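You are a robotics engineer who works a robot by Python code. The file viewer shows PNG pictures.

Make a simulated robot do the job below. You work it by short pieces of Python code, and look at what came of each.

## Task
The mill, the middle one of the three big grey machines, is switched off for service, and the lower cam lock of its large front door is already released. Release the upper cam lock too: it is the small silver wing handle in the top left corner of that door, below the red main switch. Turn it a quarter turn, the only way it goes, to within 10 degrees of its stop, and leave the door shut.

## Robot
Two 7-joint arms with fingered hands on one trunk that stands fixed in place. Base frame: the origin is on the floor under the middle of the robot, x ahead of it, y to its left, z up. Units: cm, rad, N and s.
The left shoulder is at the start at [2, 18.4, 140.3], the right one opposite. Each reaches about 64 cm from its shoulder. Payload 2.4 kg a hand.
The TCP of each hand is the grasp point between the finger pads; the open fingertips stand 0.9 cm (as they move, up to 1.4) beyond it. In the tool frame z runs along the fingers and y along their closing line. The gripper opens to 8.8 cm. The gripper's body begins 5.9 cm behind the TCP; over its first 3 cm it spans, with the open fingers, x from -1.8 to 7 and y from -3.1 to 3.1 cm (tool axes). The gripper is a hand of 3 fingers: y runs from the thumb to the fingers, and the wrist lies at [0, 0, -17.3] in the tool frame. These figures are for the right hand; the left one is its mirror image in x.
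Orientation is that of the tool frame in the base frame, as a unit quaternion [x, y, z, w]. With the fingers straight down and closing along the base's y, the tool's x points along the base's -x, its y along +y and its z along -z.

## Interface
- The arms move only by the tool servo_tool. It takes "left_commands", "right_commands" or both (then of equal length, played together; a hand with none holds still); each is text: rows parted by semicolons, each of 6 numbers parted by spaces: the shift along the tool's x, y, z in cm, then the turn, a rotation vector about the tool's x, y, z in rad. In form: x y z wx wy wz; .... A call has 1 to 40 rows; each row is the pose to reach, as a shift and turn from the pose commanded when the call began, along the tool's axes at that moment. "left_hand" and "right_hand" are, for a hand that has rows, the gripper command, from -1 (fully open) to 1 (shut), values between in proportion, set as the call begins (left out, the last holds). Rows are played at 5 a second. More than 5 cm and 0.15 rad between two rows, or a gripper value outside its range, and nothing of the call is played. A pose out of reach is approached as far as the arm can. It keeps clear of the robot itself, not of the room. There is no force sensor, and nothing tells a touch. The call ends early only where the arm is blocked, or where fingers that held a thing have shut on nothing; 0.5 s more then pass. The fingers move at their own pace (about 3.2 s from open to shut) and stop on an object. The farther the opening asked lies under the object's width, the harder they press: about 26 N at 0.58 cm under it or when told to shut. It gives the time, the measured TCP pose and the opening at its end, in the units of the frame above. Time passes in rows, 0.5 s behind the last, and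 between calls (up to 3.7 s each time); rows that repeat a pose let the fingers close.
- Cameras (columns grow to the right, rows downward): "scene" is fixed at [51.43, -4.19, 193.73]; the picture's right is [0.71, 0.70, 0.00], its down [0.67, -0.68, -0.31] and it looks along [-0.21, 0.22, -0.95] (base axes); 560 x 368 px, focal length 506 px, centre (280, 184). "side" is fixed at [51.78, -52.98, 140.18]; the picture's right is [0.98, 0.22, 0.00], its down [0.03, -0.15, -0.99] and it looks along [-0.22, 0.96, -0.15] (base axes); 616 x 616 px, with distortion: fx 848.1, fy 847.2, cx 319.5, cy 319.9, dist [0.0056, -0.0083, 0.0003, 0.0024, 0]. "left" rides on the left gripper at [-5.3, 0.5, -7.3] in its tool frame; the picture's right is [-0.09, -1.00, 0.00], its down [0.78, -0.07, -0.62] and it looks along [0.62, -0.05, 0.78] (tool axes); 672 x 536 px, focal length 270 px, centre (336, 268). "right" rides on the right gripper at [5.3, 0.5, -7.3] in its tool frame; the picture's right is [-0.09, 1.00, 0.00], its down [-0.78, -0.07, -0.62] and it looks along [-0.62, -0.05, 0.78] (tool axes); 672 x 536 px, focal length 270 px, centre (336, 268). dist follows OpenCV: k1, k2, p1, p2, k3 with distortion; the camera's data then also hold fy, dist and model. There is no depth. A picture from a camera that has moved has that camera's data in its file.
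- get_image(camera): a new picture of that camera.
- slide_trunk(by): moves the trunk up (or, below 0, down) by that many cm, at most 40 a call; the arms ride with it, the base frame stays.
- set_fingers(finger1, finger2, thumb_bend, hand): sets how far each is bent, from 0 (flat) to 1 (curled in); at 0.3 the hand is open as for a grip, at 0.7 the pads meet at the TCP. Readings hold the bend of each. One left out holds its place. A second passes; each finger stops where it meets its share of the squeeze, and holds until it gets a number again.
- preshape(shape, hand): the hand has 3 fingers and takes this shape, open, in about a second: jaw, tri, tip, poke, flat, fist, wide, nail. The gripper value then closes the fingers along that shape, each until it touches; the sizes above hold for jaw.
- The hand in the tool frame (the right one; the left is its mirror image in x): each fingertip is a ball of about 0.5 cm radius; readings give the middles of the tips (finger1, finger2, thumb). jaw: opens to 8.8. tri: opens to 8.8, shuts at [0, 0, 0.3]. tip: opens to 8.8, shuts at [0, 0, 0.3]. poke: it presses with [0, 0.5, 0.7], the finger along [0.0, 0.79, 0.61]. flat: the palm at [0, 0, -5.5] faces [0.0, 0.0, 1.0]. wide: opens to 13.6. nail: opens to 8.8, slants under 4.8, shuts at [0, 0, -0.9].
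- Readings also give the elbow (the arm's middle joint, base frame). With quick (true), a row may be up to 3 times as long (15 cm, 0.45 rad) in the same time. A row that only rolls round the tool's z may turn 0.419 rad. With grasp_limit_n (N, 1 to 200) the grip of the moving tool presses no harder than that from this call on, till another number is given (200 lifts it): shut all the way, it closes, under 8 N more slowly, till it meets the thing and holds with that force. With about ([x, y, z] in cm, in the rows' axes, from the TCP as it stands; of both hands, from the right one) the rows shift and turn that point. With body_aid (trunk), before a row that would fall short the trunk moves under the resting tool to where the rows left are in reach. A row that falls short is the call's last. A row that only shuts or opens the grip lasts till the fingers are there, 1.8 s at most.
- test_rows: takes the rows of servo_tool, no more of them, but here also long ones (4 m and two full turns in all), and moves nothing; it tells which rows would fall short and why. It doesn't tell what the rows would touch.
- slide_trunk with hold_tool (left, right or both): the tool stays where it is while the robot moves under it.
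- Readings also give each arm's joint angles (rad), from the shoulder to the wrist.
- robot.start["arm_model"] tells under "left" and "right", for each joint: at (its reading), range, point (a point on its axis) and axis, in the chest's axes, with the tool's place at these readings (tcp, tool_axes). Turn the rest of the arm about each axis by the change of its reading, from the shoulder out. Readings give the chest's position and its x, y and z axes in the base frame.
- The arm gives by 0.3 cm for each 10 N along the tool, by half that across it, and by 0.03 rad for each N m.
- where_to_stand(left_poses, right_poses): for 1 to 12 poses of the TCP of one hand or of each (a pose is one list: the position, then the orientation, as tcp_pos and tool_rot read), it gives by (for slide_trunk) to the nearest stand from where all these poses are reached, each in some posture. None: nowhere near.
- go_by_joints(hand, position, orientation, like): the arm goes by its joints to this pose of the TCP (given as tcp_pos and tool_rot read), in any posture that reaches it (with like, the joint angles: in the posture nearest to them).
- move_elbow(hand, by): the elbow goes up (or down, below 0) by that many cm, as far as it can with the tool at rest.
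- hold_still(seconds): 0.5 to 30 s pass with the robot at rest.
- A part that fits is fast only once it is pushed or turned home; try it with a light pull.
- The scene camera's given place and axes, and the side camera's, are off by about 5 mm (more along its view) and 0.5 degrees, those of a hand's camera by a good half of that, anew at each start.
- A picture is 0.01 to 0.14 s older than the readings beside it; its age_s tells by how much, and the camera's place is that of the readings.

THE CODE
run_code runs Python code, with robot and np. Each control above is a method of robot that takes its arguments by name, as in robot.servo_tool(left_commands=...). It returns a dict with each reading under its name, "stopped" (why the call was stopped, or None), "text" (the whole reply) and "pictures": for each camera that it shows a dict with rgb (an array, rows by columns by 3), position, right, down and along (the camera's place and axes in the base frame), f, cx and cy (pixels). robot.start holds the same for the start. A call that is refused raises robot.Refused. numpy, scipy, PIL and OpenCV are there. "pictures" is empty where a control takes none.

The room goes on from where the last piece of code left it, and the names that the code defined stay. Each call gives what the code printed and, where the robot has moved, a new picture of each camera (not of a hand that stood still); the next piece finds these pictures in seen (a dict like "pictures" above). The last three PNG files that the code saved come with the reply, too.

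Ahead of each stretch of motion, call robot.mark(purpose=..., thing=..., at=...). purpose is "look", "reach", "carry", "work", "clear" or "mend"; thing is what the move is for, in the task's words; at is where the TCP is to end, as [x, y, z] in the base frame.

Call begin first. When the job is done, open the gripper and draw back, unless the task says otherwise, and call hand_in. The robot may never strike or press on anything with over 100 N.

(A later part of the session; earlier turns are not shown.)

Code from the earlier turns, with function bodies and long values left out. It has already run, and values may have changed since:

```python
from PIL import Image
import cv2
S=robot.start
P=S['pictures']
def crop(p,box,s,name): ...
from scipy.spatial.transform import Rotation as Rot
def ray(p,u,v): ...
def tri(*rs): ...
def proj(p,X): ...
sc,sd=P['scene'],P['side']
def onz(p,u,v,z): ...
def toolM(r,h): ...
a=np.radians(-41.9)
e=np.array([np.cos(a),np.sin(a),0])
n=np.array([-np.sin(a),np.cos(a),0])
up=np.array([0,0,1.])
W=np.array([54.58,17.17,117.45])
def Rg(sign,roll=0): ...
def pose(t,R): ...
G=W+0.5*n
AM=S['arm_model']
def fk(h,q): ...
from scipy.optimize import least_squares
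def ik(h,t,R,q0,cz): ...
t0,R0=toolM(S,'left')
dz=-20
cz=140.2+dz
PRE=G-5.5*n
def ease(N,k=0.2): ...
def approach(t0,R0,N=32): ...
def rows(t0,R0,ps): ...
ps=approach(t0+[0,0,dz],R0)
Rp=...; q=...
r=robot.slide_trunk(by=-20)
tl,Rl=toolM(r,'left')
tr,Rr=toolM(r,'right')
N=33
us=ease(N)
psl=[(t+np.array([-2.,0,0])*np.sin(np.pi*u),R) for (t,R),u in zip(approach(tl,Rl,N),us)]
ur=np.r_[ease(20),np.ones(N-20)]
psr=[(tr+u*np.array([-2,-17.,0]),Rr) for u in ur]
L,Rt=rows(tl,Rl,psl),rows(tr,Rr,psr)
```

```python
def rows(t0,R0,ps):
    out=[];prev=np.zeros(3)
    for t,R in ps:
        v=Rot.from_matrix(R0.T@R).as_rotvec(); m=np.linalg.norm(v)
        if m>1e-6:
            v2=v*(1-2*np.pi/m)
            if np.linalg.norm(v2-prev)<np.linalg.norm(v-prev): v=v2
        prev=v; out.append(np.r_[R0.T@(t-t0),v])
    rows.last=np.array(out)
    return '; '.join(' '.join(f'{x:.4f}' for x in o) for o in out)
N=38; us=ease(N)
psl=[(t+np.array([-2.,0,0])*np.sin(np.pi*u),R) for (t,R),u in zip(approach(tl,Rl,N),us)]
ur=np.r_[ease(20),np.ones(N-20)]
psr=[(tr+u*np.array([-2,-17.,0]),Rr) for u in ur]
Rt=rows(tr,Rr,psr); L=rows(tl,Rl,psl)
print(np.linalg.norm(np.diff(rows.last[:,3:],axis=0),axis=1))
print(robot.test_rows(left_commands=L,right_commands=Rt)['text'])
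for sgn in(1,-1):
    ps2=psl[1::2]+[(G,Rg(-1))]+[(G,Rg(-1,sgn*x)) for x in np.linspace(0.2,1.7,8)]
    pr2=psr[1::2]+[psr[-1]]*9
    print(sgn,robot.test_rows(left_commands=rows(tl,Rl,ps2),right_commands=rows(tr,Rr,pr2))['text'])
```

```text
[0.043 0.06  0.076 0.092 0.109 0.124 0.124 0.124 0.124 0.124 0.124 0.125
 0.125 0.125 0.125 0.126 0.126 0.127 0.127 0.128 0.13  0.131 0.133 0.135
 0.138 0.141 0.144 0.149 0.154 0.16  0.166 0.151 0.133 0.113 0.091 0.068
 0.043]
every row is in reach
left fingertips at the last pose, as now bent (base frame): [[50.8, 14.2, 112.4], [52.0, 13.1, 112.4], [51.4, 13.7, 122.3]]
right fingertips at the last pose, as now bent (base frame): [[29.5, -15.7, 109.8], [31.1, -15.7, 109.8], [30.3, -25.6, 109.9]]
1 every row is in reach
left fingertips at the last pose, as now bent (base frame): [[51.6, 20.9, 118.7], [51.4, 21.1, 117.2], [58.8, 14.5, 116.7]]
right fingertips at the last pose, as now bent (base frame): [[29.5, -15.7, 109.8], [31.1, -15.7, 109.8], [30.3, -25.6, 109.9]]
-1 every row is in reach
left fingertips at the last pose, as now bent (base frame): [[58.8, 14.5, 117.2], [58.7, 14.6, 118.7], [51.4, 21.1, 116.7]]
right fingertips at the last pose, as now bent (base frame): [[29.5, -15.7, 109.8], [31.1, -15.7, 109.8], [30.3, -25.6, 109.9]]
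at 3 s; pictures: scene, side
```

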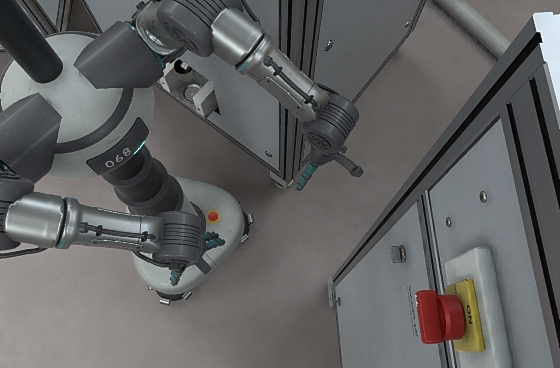

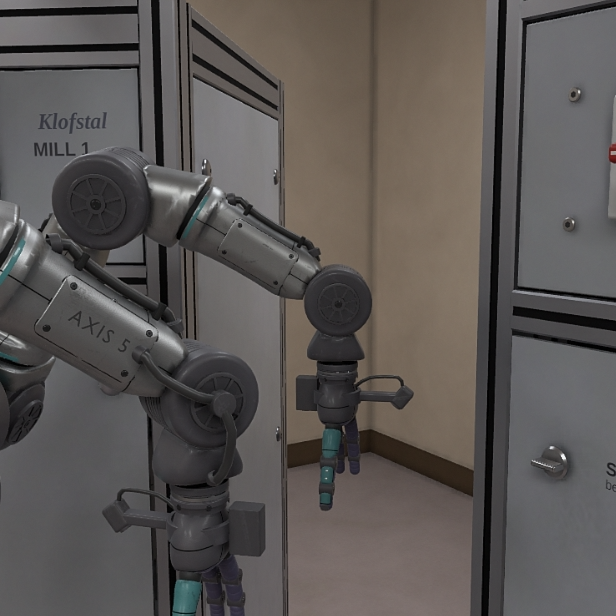

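```python
rv=Rot.from_matrix(Rl.T@Rg(1)).as_rotvec()
def pu(u): return (tl*(1-u)+u*PRE+np.array([-2.,0,0])*np.sin(np.pi*u), Rl@Rot.from_rotvec(rv*u).as_matrix()@Rot.from_rotvec([0,0,np.pi*u]).as_matrix())
uu=np.linspace(0,1,201); rows(tl,Rl,[pu(u) for u in uu]); s=np.r_[0,np.cumsum(np.linalg.norm(np.diff(rows.last[:,3:],axis=0),axis=1))]
N=35; us=np.interp(ease(N,0.15)*s[-1],s,uu)
psl=[pu(u) for u in us]; ur=np.r_[ease(18),np.ones(N-18)]
psr=[(tr+u*np.array([-2,-17.,0]),Rr) for u in ur]
Rt=rows(tr,Rr,psr); L=rows(tl,Rl,psl); mx=np.linalg.norm(np.diff(rows.last[:,3:],axis=0),axis=1).max(); print(mx); assert mx<0.15
robot.mark(purpose='reach',thing='upper cam lock (silver wing handle)',at=[float(x) for x in PRE])
r=robot.servo_tool(left_commands=L,right_commands=Rt,left_hand=0.3); print(r['text']); print(PRE,pose(PRE,Rg(-1)))
```

```text
0.14292783396992675
time: 10.3
left_tcp_pos: [51.13, 13.53, 117.39]
left_tool_rot: [-0.66, 0.252, -0.251, 0.661]
left_grip_width: 3.05
left_shape: jaw
left_bend: [0.56, 0.56, 0.56]
left_fingertips: [[-0.88, 2.13, 0.24], [0.82, 2.12, 0.3], [-0.01, -2.07, 0.32]]
left_joint angles: [2.026, -0.25, 0.447, 1.112, -1.99, -1.499, -0.951]
left_elbow: [23.46, 11.21, 128.36]
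right_tcp_pos: [30.32, -20.5, 110.07]
right_tool_rot: [-0.001, 1.0, 0.0, 0.0]
right_grip_width: 8.79
right_shape: jaw
right_bend: [0.3, 0.3, 0.3]
right_fingertips: [[0.82, 4.87, 0.44], [-0.76, 4.91, 0.46], [0.04, -4.97, 0.29]]
right_joint angles: [2.733, 0.433, 0.237, 2.002, -0.637, -0.908, -1.084]
right_elbow: [13.31, -27.92, 139.55]
left joints allow a turn about the tool's z of: [2.094, -4.189]
right joints allow a turn about the tool's z of: [5.236, -2.269]
trunk travel left (down, up): [-41.6, 41.4]
chest position: [0.02, 0.09, 120.13]
chest axes: [[1.0, 0.0, -0.0004], [0.0, 1.0, -0.0001], [0.0004, 0.0001, 1.0]]
[ 51.241  13.448 117.45 ] [51.24083722264477, 13.44844226884423, 117.45, 0.6603619360303776, -0.25282822912446207, 0.25282822912446207, -0.6603619360303776]
at 10 s; pictures: scene, right, left, side
```

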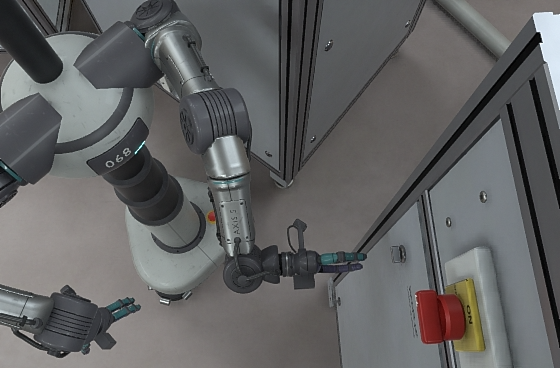

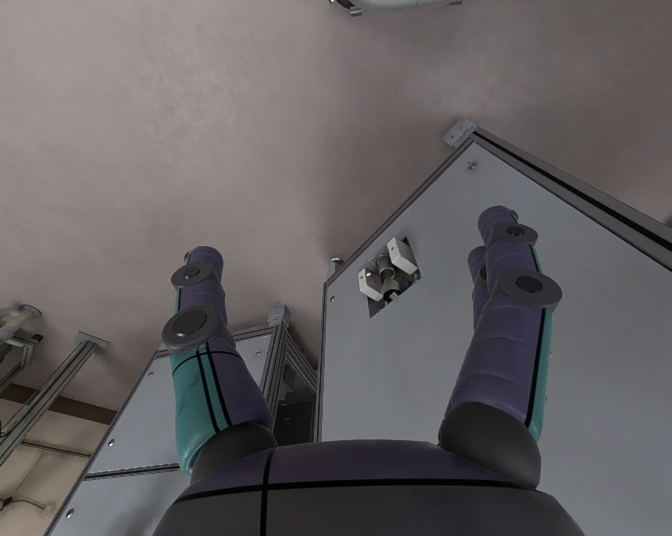

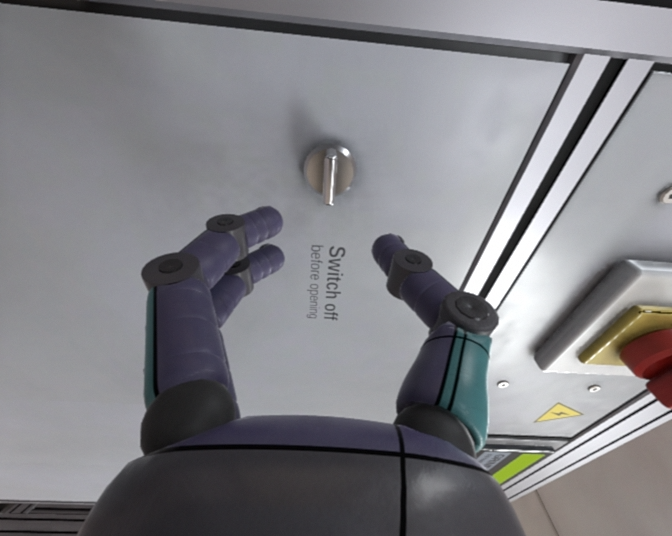

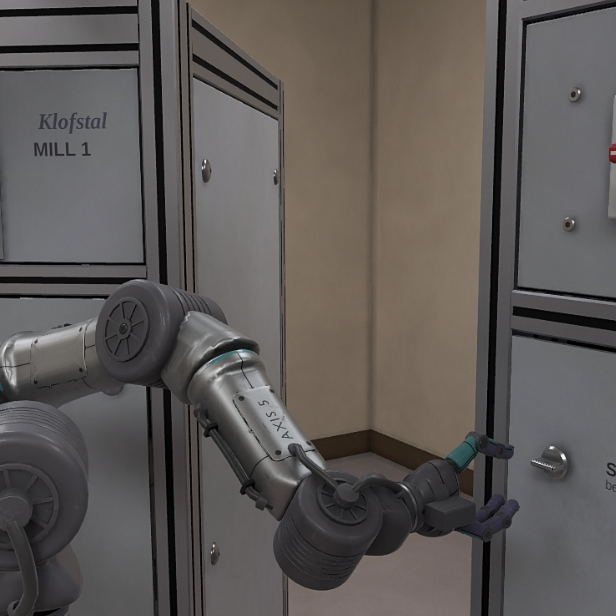

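```python
V=dict(seen); r1=r
tl,Rl=toolM(r,'left')
def over(p,box,s,name,pts):
    im=np.array(Image.fromarray(p['rgb']).crop(box).resize(((box[2]-box[0])*s,(box[3]-box[1])*s),Image.BICUBIC))
    im=(255*(im/255.)**0.75).astype(np.uint8)
    for X in pts:
        uv=(proj(p,X)+.5-np.array(box[:2]))*s
        cv2.drawMarker(im,tuple(int(round(x)) for x in uv),(255,255,0),cv2.MARKER_CROSS,10,1)
    Image.fromarray(im).save(name)
tips=[tl+Rl@np.array(f) for f in r['left_fingertips']]
pts=tips+[W-1.2*e,W+1.2*e,W+1.6*n]
over(V['left'],(240,120,420,290),6,'a.png',pts)
over(V['side'],(460,420,580,540),8,'b.png',pts)
over(V['scene'],(330,230,420,290),12,'c.png',pts)
for k in('left','side','scene'): print(k,[proj(V[k],X) for X in pts])
```

```text
left [array([273.328, 226.132]), array([276.688, 267.488]), array([398.824, 256.471]), array([341.131, 173.463]), array([336.548, 220.806]), array([338.412, 185.747])]
side [array([488.574, 497.931]), array([504.994, 503.992]), array([499.001, 450.614]), array([527.68 , 460.651]), array([550.518, 468.282]), array([551.69, 460.88])]
scene [array([359.233, 253.875]), array([360.893, 264.717]), array([364.678, 254.778]), array([392.438, 248.21 ]), array([394.54 , 263.944]), array([403.968, 255.366])]
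at 10 s; pictures: a.png, b.png, c.png
```

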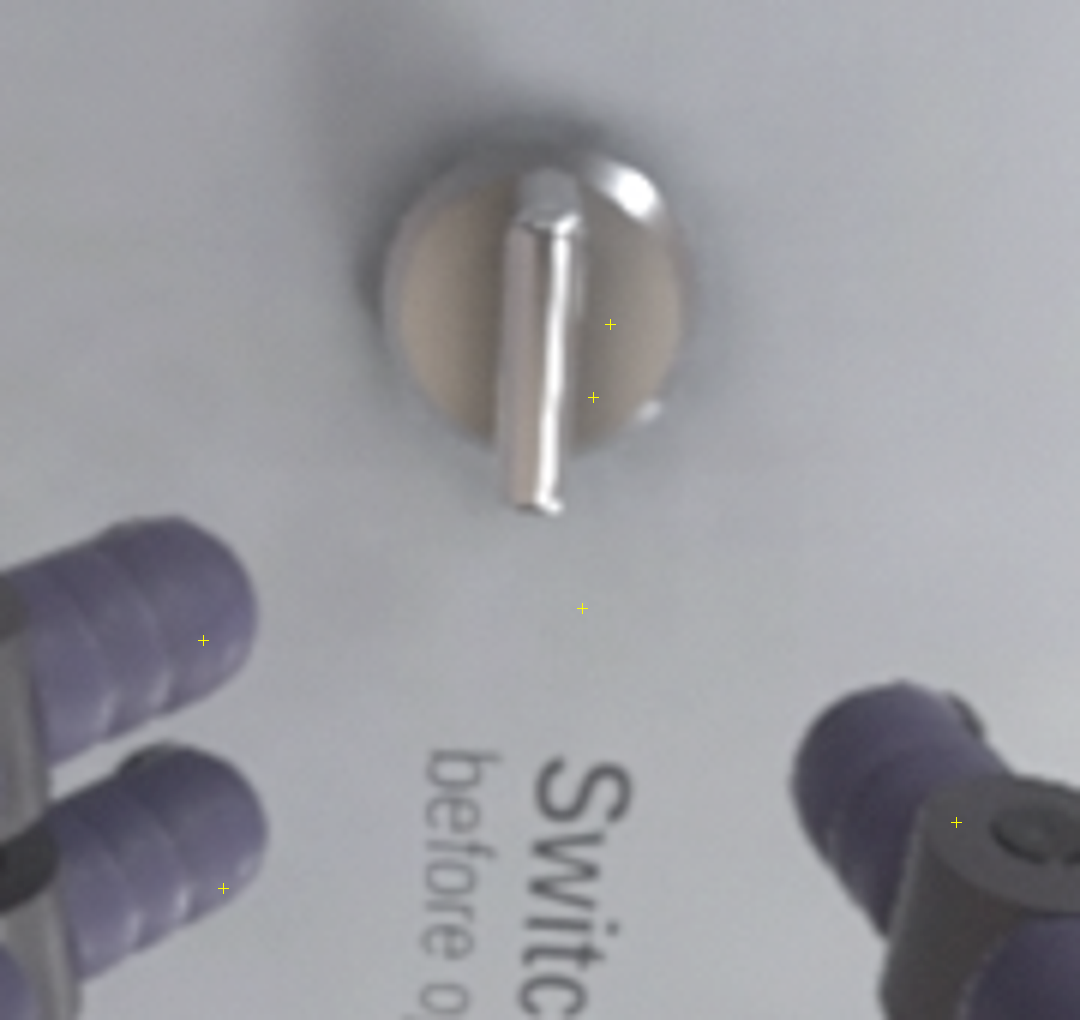

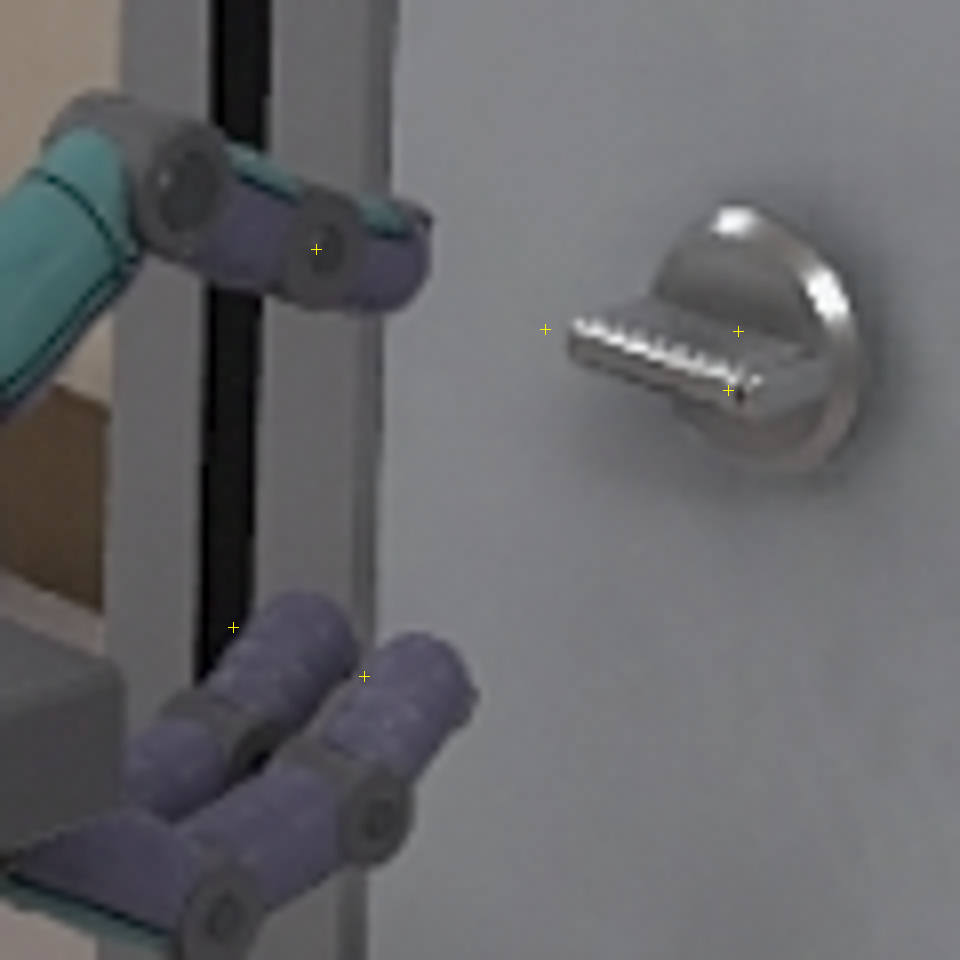

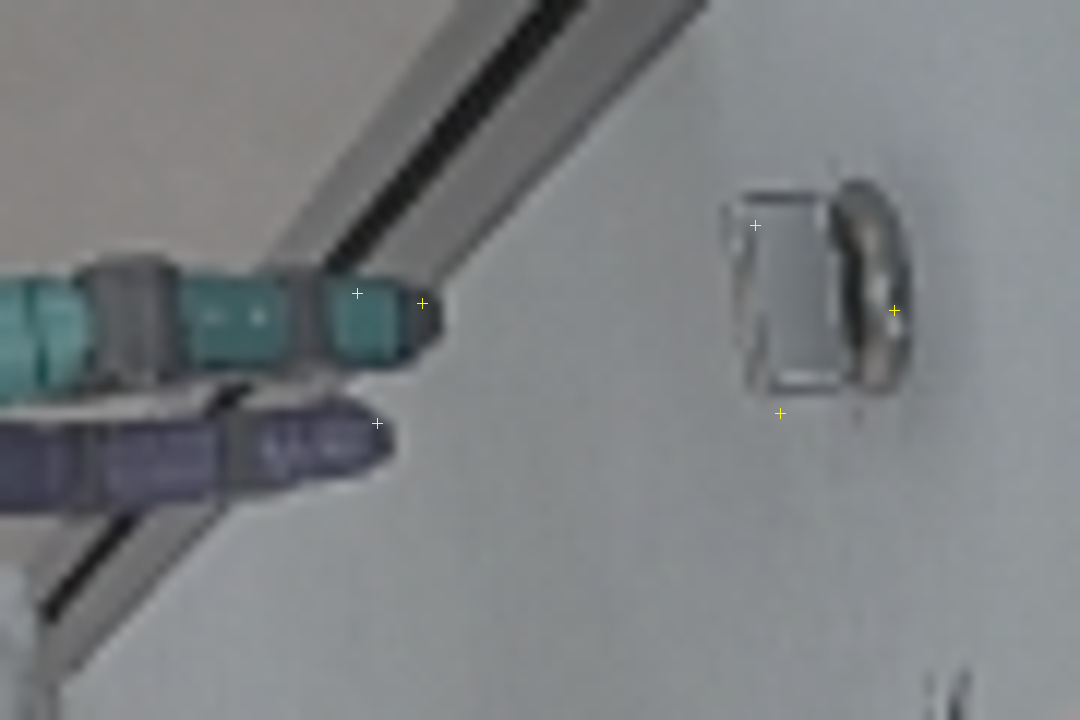

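```python
org={'left':((240,120),6),'side':((460,420),8),'scene':((330,230),12)}
def px(k,uv): return np.array(org[k][0])+np.array(uv)/org[k][1]-.5
obs={'left':{0:(168,605),1:(188,828),2:(882,775)},'side':{0:(305,642),1:(418,686),2:(380,260)},'scene':{1:(352,440),2:(397,320)}}
C={};off={}
for k in obs:
    ds=[]
    for i,uv in obs[k].items():
        o,d=ray(V[k],*px(k,uv)); v=tips[i]-o; ds.append(v-d*(v@d))
    off[k]=np.mean(ds,0); C[k]=dict(V[k]); C[k]['position']=V[k]['position']+off[k]; print(k,off[k],np.std(ds,0))
offL=Rl.T@off['left']
feat={'L':{'left':(545,222),'side':(570,342),'scene':(725,196)},'R':{'left':(535,512),'side':(755,400),'scene':(753,390)},
'base':{'left':(538,318),'side':(745,345),'scene':(850,288)}}
F={}
for f,o in feat.items():
    X,er=tri(*[ray(C[k],*px(k,uv)) for k,uv in o.items()]); F[f]=X; print(f,X,np.round(er,2),'tool',Rl.T@(X-tl))
    for pair in(('left','side'),('left','scene'),('side','scene')):
        X,er=tri(*[ray(C[k],*px(k,o[k])) for k in pair]); print('   ',pair,Rl.T@(X-tl))
print('mid',Rl.T@((F['L']+F['R'])/2-tl))
X,er=tri(ray(C['left'],569,63),ray(C['side'],511,333),ray(C['scene'],417,201)); print('door corner',Rl.T@(X-tl),er)
```

```text
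left [ 0.052 -0.241  0.273] [0.064 0.074 0.108]
side [-0.621  0.024  0.066] [0.08  0.002 0.014]
scene [0.082 0.359 0.081] [0.003 0.011 0.001]
L [ 53.319  18.359 117.239] [0.1  0.04 0.09] tool [-1.577  0.158  5.062]
    ('left', 'side') [-1.517  0.157  5.025]
    ('left', 'scene') [-1.581  0.189  5.053]
    ('side', 'scene') [-1.636  0.14   5.094]
R [ 55.135  16.784 117.285] [0.02 0.02 0.01] tool [0.827 0.108 5.093]
    ('left', 'side') [0.828 0.108 5.106]
    ('left', 'scene') [0.824 0.122 5.088]
    ('side', 'scene') [0.833 0.086 5.084]
base [ 55.158  18.596 117.25 ] [0.09 0.06 0.04] tool [-0.361  0.146  6.462]
    ('left', 'side') [-0.341  0.143  6.395]
    ('left', 'scene') [-0.339  0.192  6.489]
    ('side', 'scene') [-0.393  0.104  6.474]
mid [-0.375  0.133  5.078]
door corner [-5.8   -9.977  7.221] [0.29413591811116896, 0.31055922111025575, 0.02751444100783185]
at 10 s; pictures: none, as the robot has not moved
```

```python
d=np.array([-0.37,0.13,5.42]); G=tl+Rl@d
robot.mark(purpose='reach',thing='upper cam lock (silver wing handle)',at=[float(x) for x in G])
def txt(a): return '; '.join(' '.join(f'{x:.4f}' for x in o) for o in a)
rw=[np.r_[d[:2]*min(1,u*1.4),d[2]*u,0,0,0] for u in (0.12,0.34,0.58,0.78,0.92,1)]
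r=robot.servo_tool(left_commands=txt(rw),left_hand=0.55); print(r['text'],G)
V2=r['pictures']; print(V2.keys())
```

```text
time: 11.8
left_tcp_pos: [54.6, 17.71, 117.11]
left_tool_rot: [-0.66, 0.251, -0.253, 0.662]
left_grip_width: 2.01
left_shape: jaw
left_bend: [0.61, 0.61, 0.61]
left_fingertips: [[-0.76, 1.53, 0.26], [0.84, 1.49, 0.31], [0.02, -1.6, 0.22]]
left_joint angles: [1.944, -0.178, 0.365, 0.949, -2.032, -1.354, -1.012]
left_elbow: [24.76, 13.51, 126.54]
right_tcp_pos: [30.32, -20.51, 110.06]
right_tool_rot: [-0.001, 1.0, 0.0, 0.0]
right_grip_width: 8.79
right_shape: jaw
right_bend: [0.3, 0.3, 0.3]
right_fingertips: [[0.82, 4.87, 0.44], [-0.76, 4.91, 0.46], [0.04, -4.97, 0.29]]
right_joint angles: [2.731, 0.433, 0.237, 2.002, -0.637, -0.906, -1.084]
right_elbow: [13.31, -27.92, 139.55]
left joints allow a turn about the tool's z of: [1.92, -4.363]
trunk travel left (down, up): [-41.6, 41.4]
chest position: [0.02, 0.08, 120.13]
chest axes: [[1.0, 0.0, -0.0003], [0.0, 1.0, 0.0], [0.0003, 0.0, 1.0]] [ 54.459  17.824 117.265]
dict_keys([])
at 12 s; pictures: scene, left, side
```

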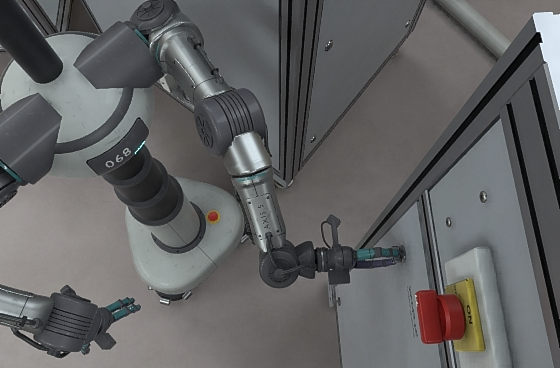

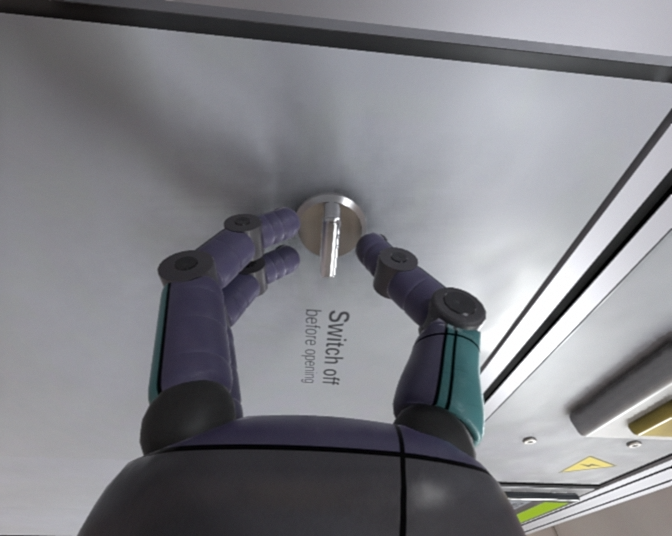

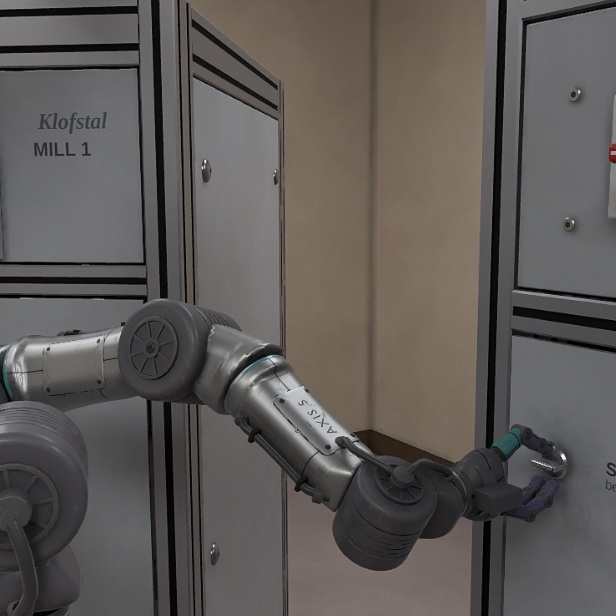

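```python
V2=dict(seen); r2=r; t2,R2=toolM(r,'left')
def corr(Vs,r):
    t,R=toolM(r,'left'); out={}
    for k in('left','side','scene'):
        out[k]=dict(Vs[k]); out[k]['position']=Vs[k]['position']+(R@offL if k=='left' else off[k])
    return out
C2=corr(V2,r2)
tips2=[t2+R2@np.array(f) for f in r['left_fingertips']]
pts=tips2+[F['L'],F['R'],F['base']]
over(C2['left'],(250,160,420,310),6,'a.png',pts)
over(C2['side'],(490,420,590,530),8,'b.png',pts)
over(C2['scene'],(350,230,420,290),12,'c.png',pts)
for f in F: print(f,R2.T@(F[f]-t2))
```

```text
L [-1.387 -0.132 -0.368]
R [ 1.016 -0.175 -0.334]
base [-0.173 -0.136  1.033]
at 12 s; pictures: a.png, b.png, c.png
```

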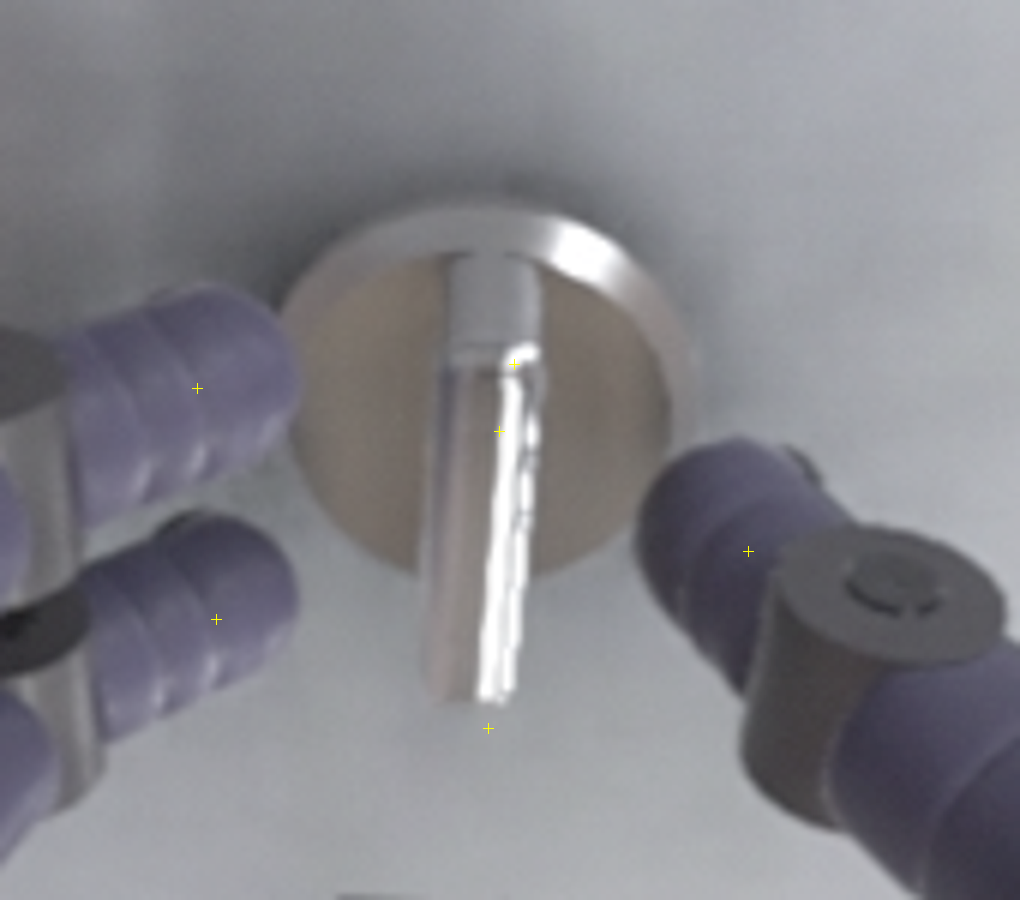

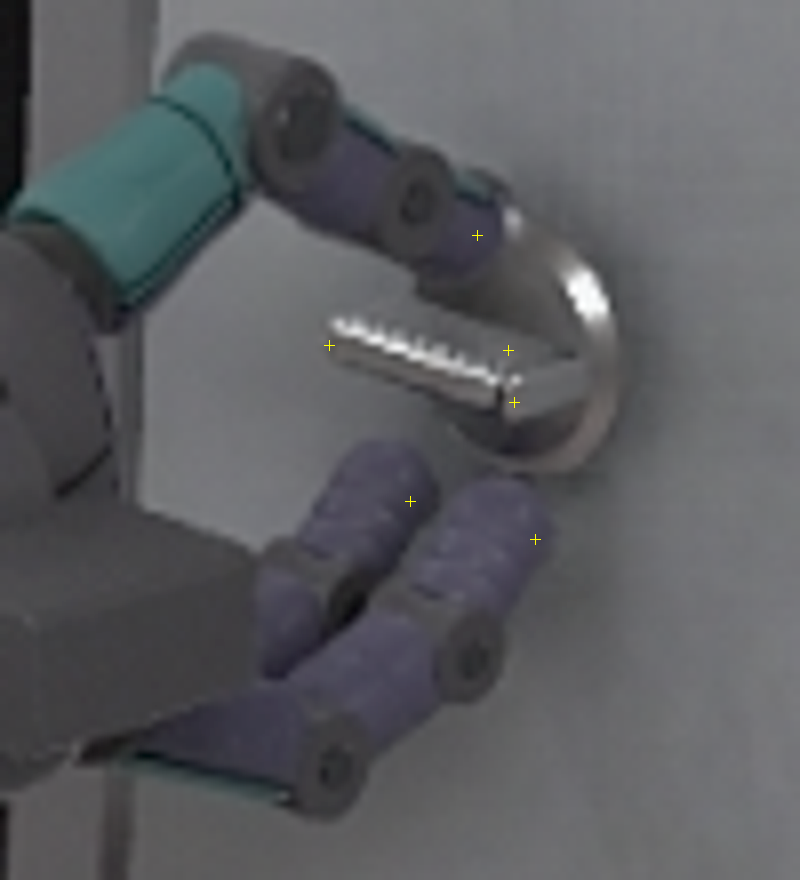

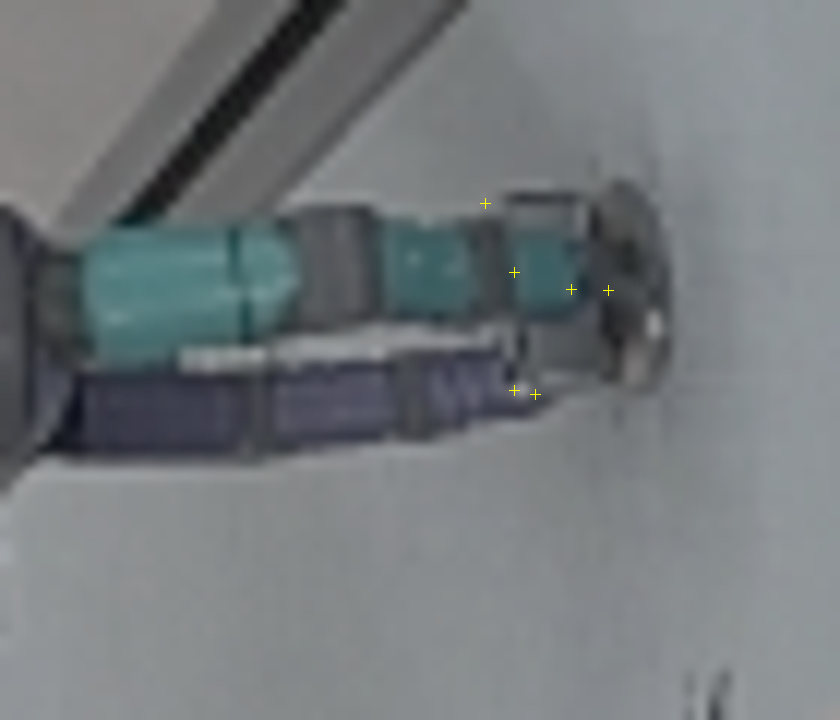

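```python
d=np.array([-0.1,-0.03,0.12]); G=G+R2@d
robot.mark(purpose='reach',thing='upper cam lock (silver wing handle)',at=[float(x) for x in G])
r=robot.servo_tool(left_commands=txt([np.r_[d,0,0,0]]*5),left_hand=1); print(r['text'])
```

```text
time: 13.3
left_tcp_pos: [54.63, 17.82, 117.19]
left_tool_rot: [-0.66, 0.251, -0.252, 0.662]
left_grip_width: 0.27
left_shape: jaw
left_bend: [0.7, 0.7, 0.69]
left_fingertips: [[-0.8, 0.41, 0.28], [0.75, 0.44, 0.34], [-0.01, -0.55, 0.21]]
left_joint angles: [1.943, -0.175, 0.363, 0.944, -2.033, -1.347, -1.014]
left_elbow: [24.76, 13.51, 126.54]
right_tcp_pos: [30.31, -20.52, 110.06]
right_tool_rot: [-0.001, 1.0, 0.0, 0.0]
right_grip_width: 8.79
right_shape: jaw
right_bend: [0.3, 0.3, 0.3]
right_fingertips: [[0.82, 4.87, 0.44], [-0.76, 4.91, 0.46], [0.04, -4.97, 0.29]]
right_joint angles: [2.731, 0.433, 0.237, 2.002, -0.637, -0.906, -1.084]
right_elbow: [13.31, -27.92, 139.55]
left joints allow a turn about the tool's z of: [1.92, -4.363]
trunk travel left (down, up): [-41.6, 41.4]
chest position: [0.01, 0.07, 120.14]
chest axes: [[1.0, 0.0, -0.0002], [0.0, 1.0, 0.0001], [0.0002, -0.0001, 1.0]]
at 13 s; pictures: scene, left, side
```

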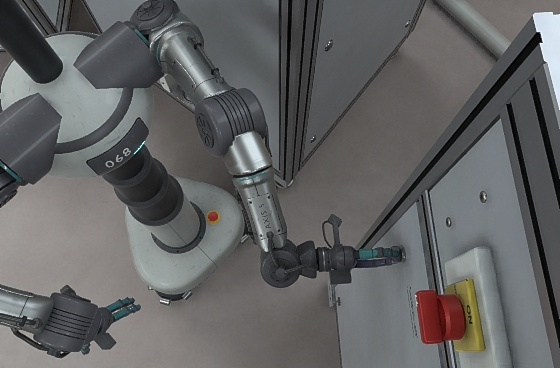

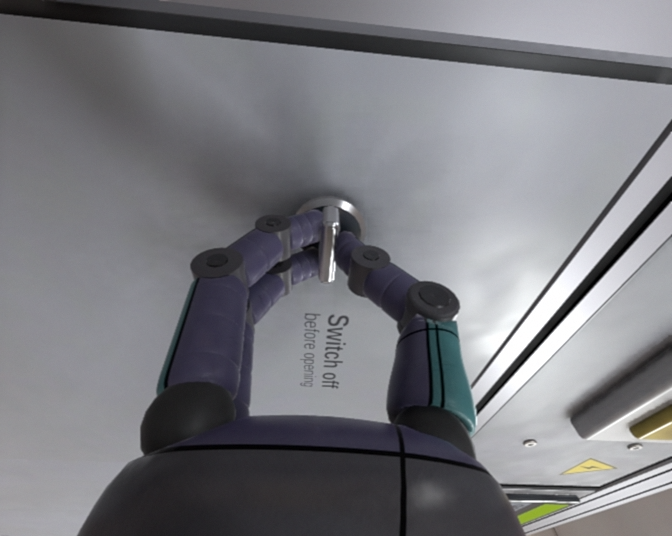

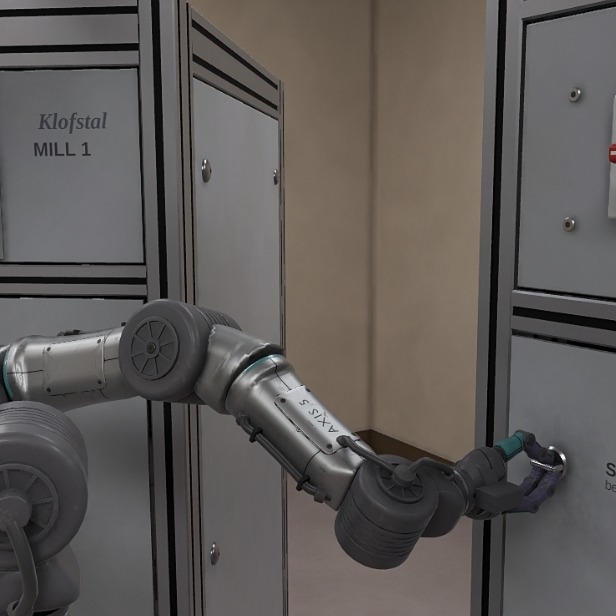

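```python
V3=dict(seen); r3=r
robot.mark(purpose='work',thing='upper cam lock (silver wing handle)',at=[float(x) for x in G])
r=robot.servo_tool(left_commands=txt([[0,0,0,0,0,-x] for x in(0.06,0.14,0.22)]),about=[-0.03,-0.05,0]); print(r['text'].split('right_tcp_pos')[0])
def snap():
    return {k:robot.get_image(camera=k)['pictures'][k] for k in('left','side','scene')}
V4=snap()
def pair(A,B,k,box,s,name):
    ims=[np.array(Image.fromarray(X[k]['rgb']).crop(box).resize(((box[2]-box[0])*s,(box[3]-box[1])*s),Image.BICUBIC)) for X in(A,B)]
    Image.fromarray((255*(np.hstack(ims)/255.)**0.75).astype(np.uint8)).save(name)
pair(V3,V4,'left',(270,180,390,320),5,'a.png'); pair(V3,V4,'side',(505,420,585,520),8,'b.png')
```

```text
time: 15.0
left_tcp_pos: [54.62, 17.79, 117.22]
left_tool_rot: [0.684, -0.179, 0.322, -0.63]
left_grip_width: 0.27
left_shape: jaw
left_bend: [0.7, 0.7, 0.69]
left_fingertips: [[-0.8, 0.41, 0.28], [0.82, 0.64, 0.28], [0.03, -0.51, 0.19]]
left_joint angles: [1.934, -0.152, 0.415, 0.948, -2.08, -1.374, -0.81]
left_elbow: [24.8, 13.69, 126.34]
at 15 s; pictures: scene, left, side, a.png, b.png
```

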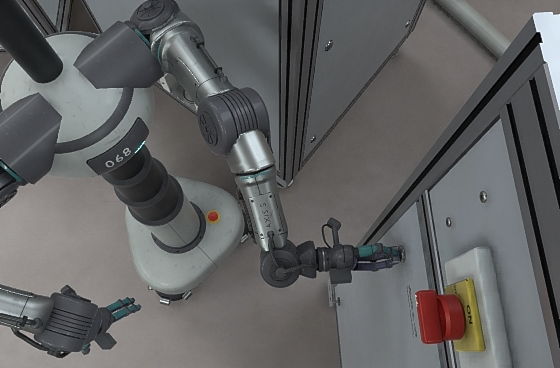

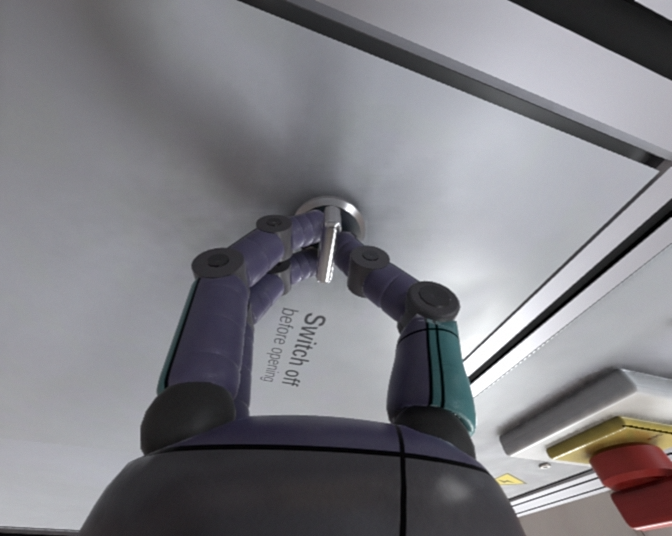

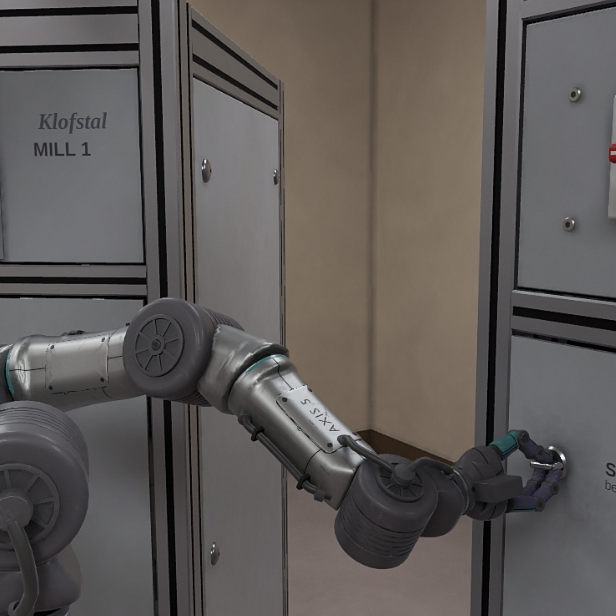

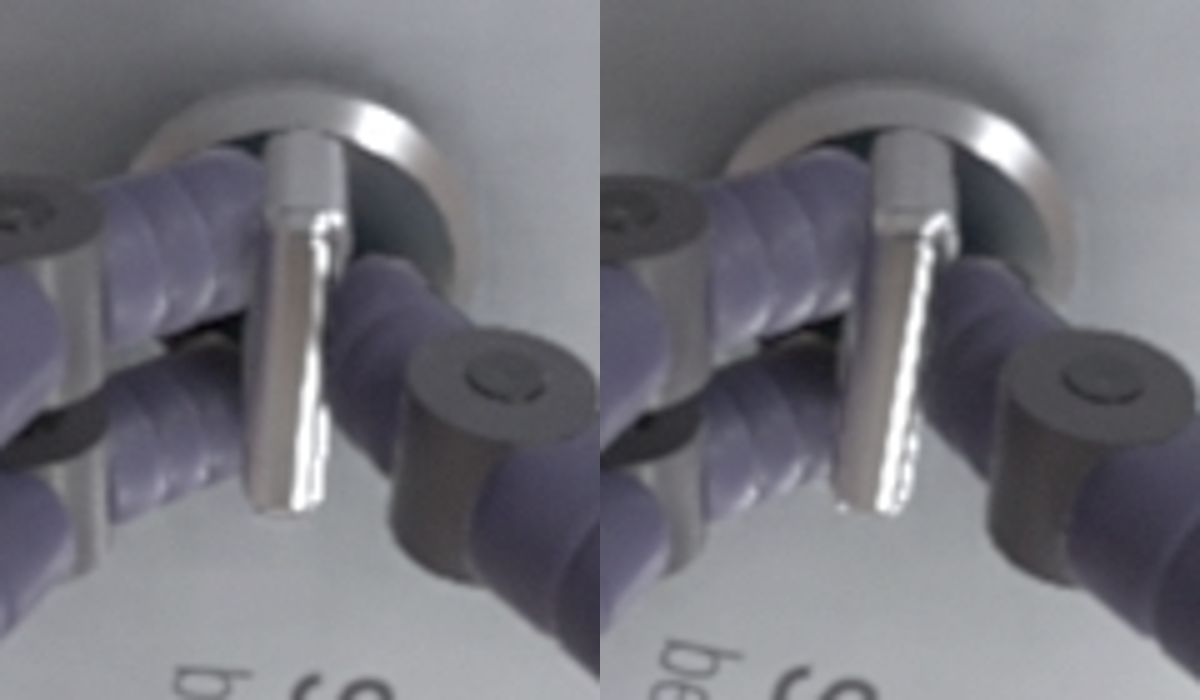

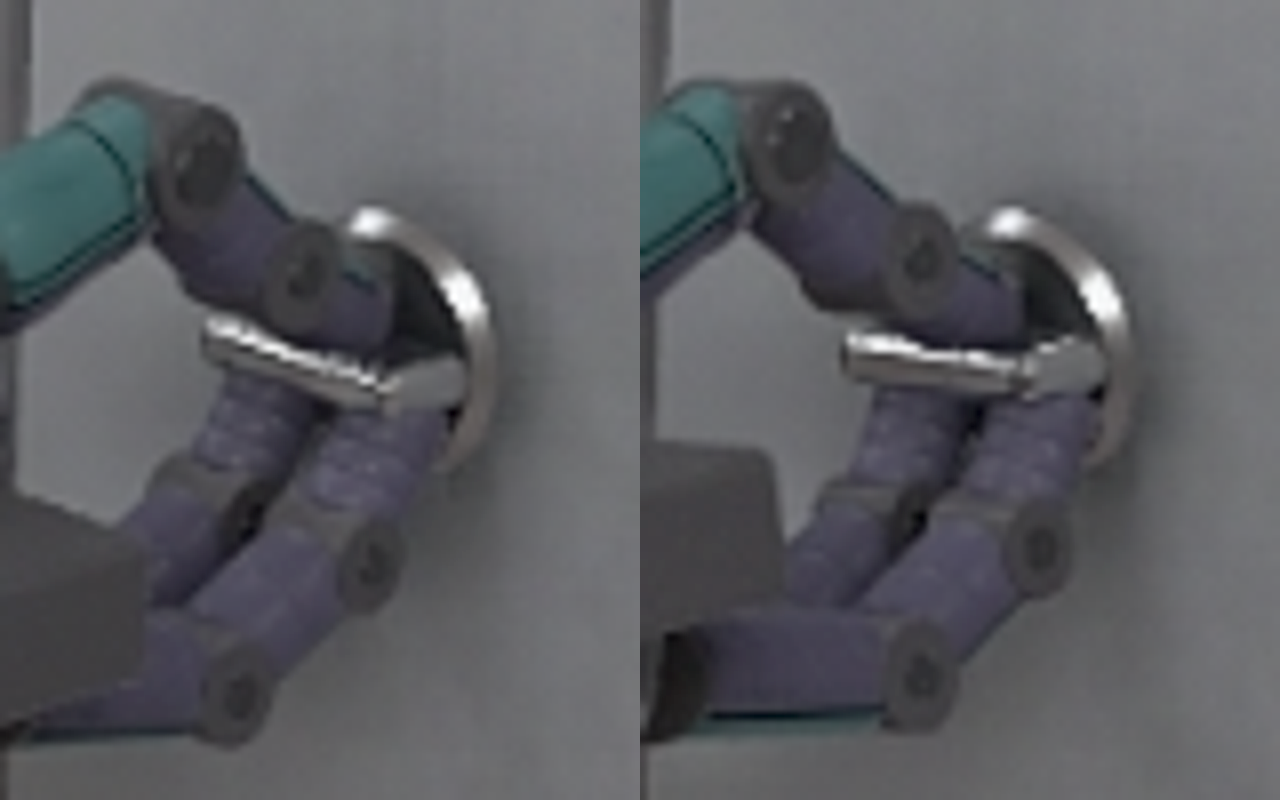

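```python
robot.mark(purpose='work',thing='upper cam lock (silver wing handle)',at=[float(x) for x in G])
r=robot.servo_tool(left_commands=txt([[0,0,0,0,0,-1.41*u] for u in ease(12,0.15)]),about=[-0.03,-0.05,0]); print(r['text'].split('right_tcp_pos')[0],r['stopped'])
V5=snap(); r5=r
print(Rot.from_matrix(Rg(-1).T@toolM(r,'left')[1]).as_rotvec())
pair(V3,V5,'left',(270,180,390,320),5,'a.png'); pair(V3,V5,'side',(505,420,585,520),8,'b.png')
```

```text
time: 17.7
left_tcp_pos: [54.75, 17.86, 117.26]
left_tool_rot: [0.638, 0.307, 0.653, -0.269]
left_grip_width: 0.32
left_shape: jaw
left_bend: [0.71, 0.7, 0.69]
left_fingertips: [[-0.8, 0.41, 0.28], [0.82, 0.64, 0.28], [0.0, -0.62, 0.18]]
left_joint angles: [1.908, -0.084, 0.567, 0.958, -2.22, -1.442, 0.555]
left_elbow: [25.3, 14.62, 126.01]
 None
[-0.002 -0.002 -1.629]
at 18 s; pictures: scene, left, side, a.png, b.png
```

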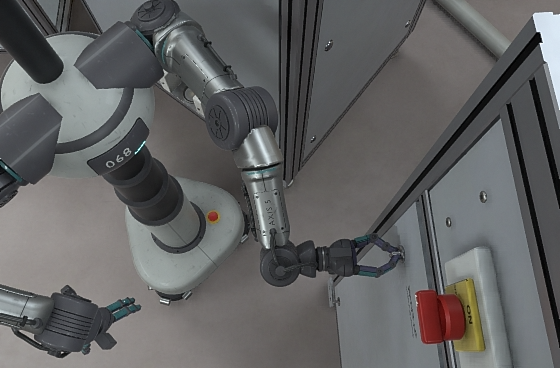

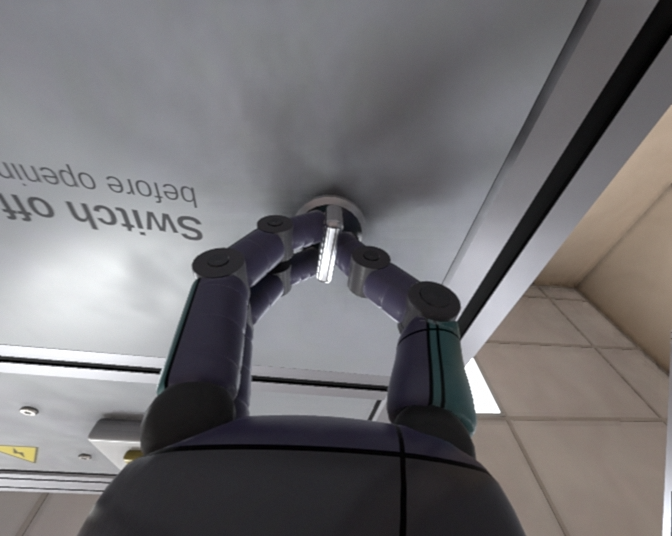

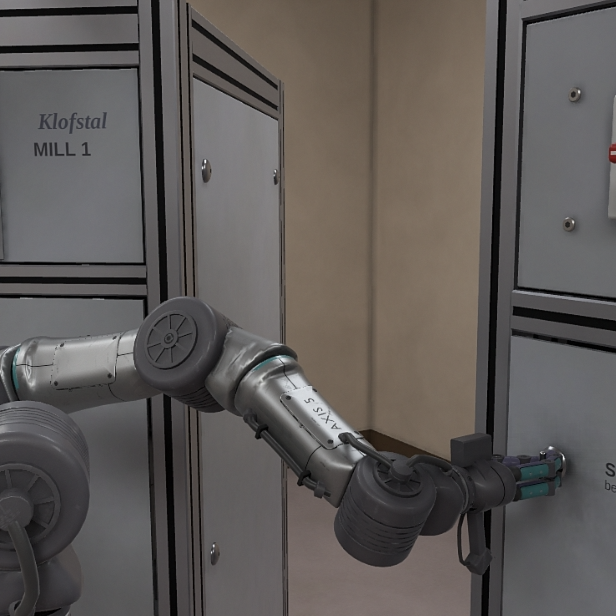

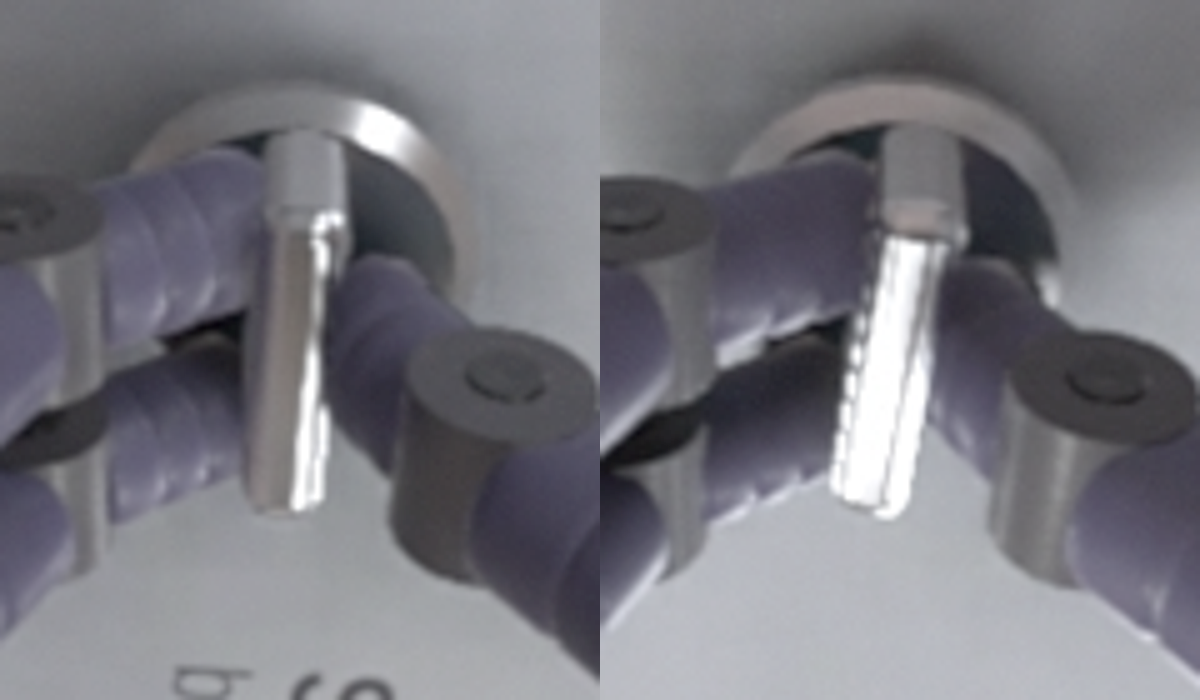

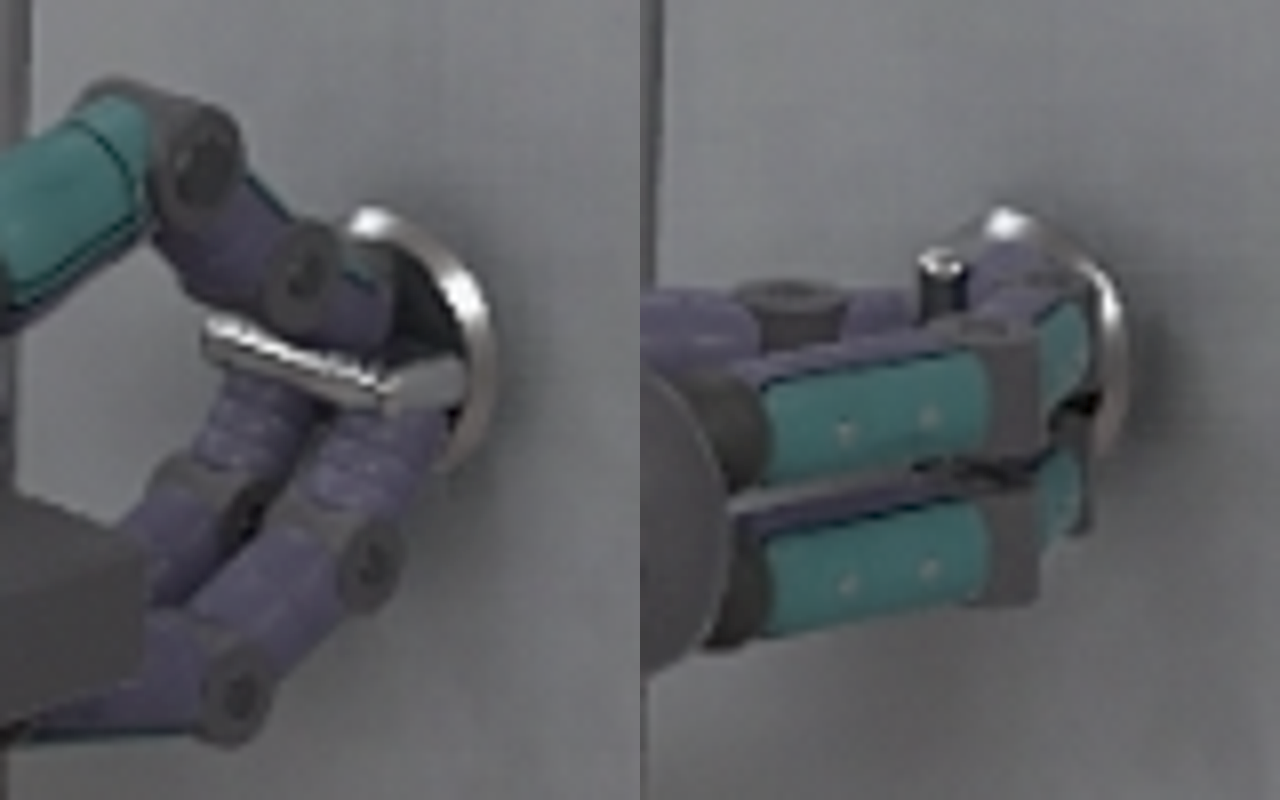

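```python
back=txt([[0,0,-9*u,0,0,0] for u in ease(9,0.3)])
tt=robot.test_rows(left_commands=back)['text']; print(tt); assert 'every row is in reach' in tt
robot.mark(purpose='clear',thing='upper cam lock (silver wing handle)',at=[float(x) for x in G-9*n])
r=robot.servo_tool(left_commands='0 0 0 0 0 0',left_hand=0.45); print(r['left_grip_width'],r['left_fingertips'],r['stopped'])
assert r['left_grip_width']>1.4
r=robot.servo_tool(left_commands=back,left_hand=-1); print(r['text'].split('right_tcp_pos')[0],r['stopped'])
V6=snap(); r6=r; C6=corr(V6,r6)
Wm=(F['L']+F['R'])/2
pts=[Wm+1.2*up,Wm-1.2*up,F['base']]
over(C6['left'],(280,105,380,205),8,'a.png',pts)
pair(P,V6,'side',(490,310,600,500),5,'b.png')
pair(P,V6,'scene',(375,190,445,290),8,'c.png')
```

```text
every row is in reach
left fingertips at the last pose, as now bent (base frame): [[49.2, 11.0, 116.5], [49.2, 11.0, 118.1], [48.3, 11.7, 117.3]]
2.52 [[-0.74, 1.73, 0.39], [0.83, 1.76, 0.33], [-0.01, -1.8, 0.19]] None
time: 21.8
left_tcp_pos: [48.56, 11.14, 117.31]
left_tool_rot: [0.638, 0.309, 0.653, -0.268]
left_grip_width: 8.71
left_shape: jaw
left_bend: [0.3, 0.3, 0.29]
left_fingertips: [[-0.77, 4.81, 0.35], [0.8, 4.87, 0.37], [0.02, -5.0, 0.28]]
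left_joint angles: [2.016, -0.182, 0.686, 1.241, -2.138, -1.714, 0.675]
left_elbow: [23.76, 12.43, 128.6]
 None
at 22 s; pictures: scene, left, side, a.png, b.png, c.png
```

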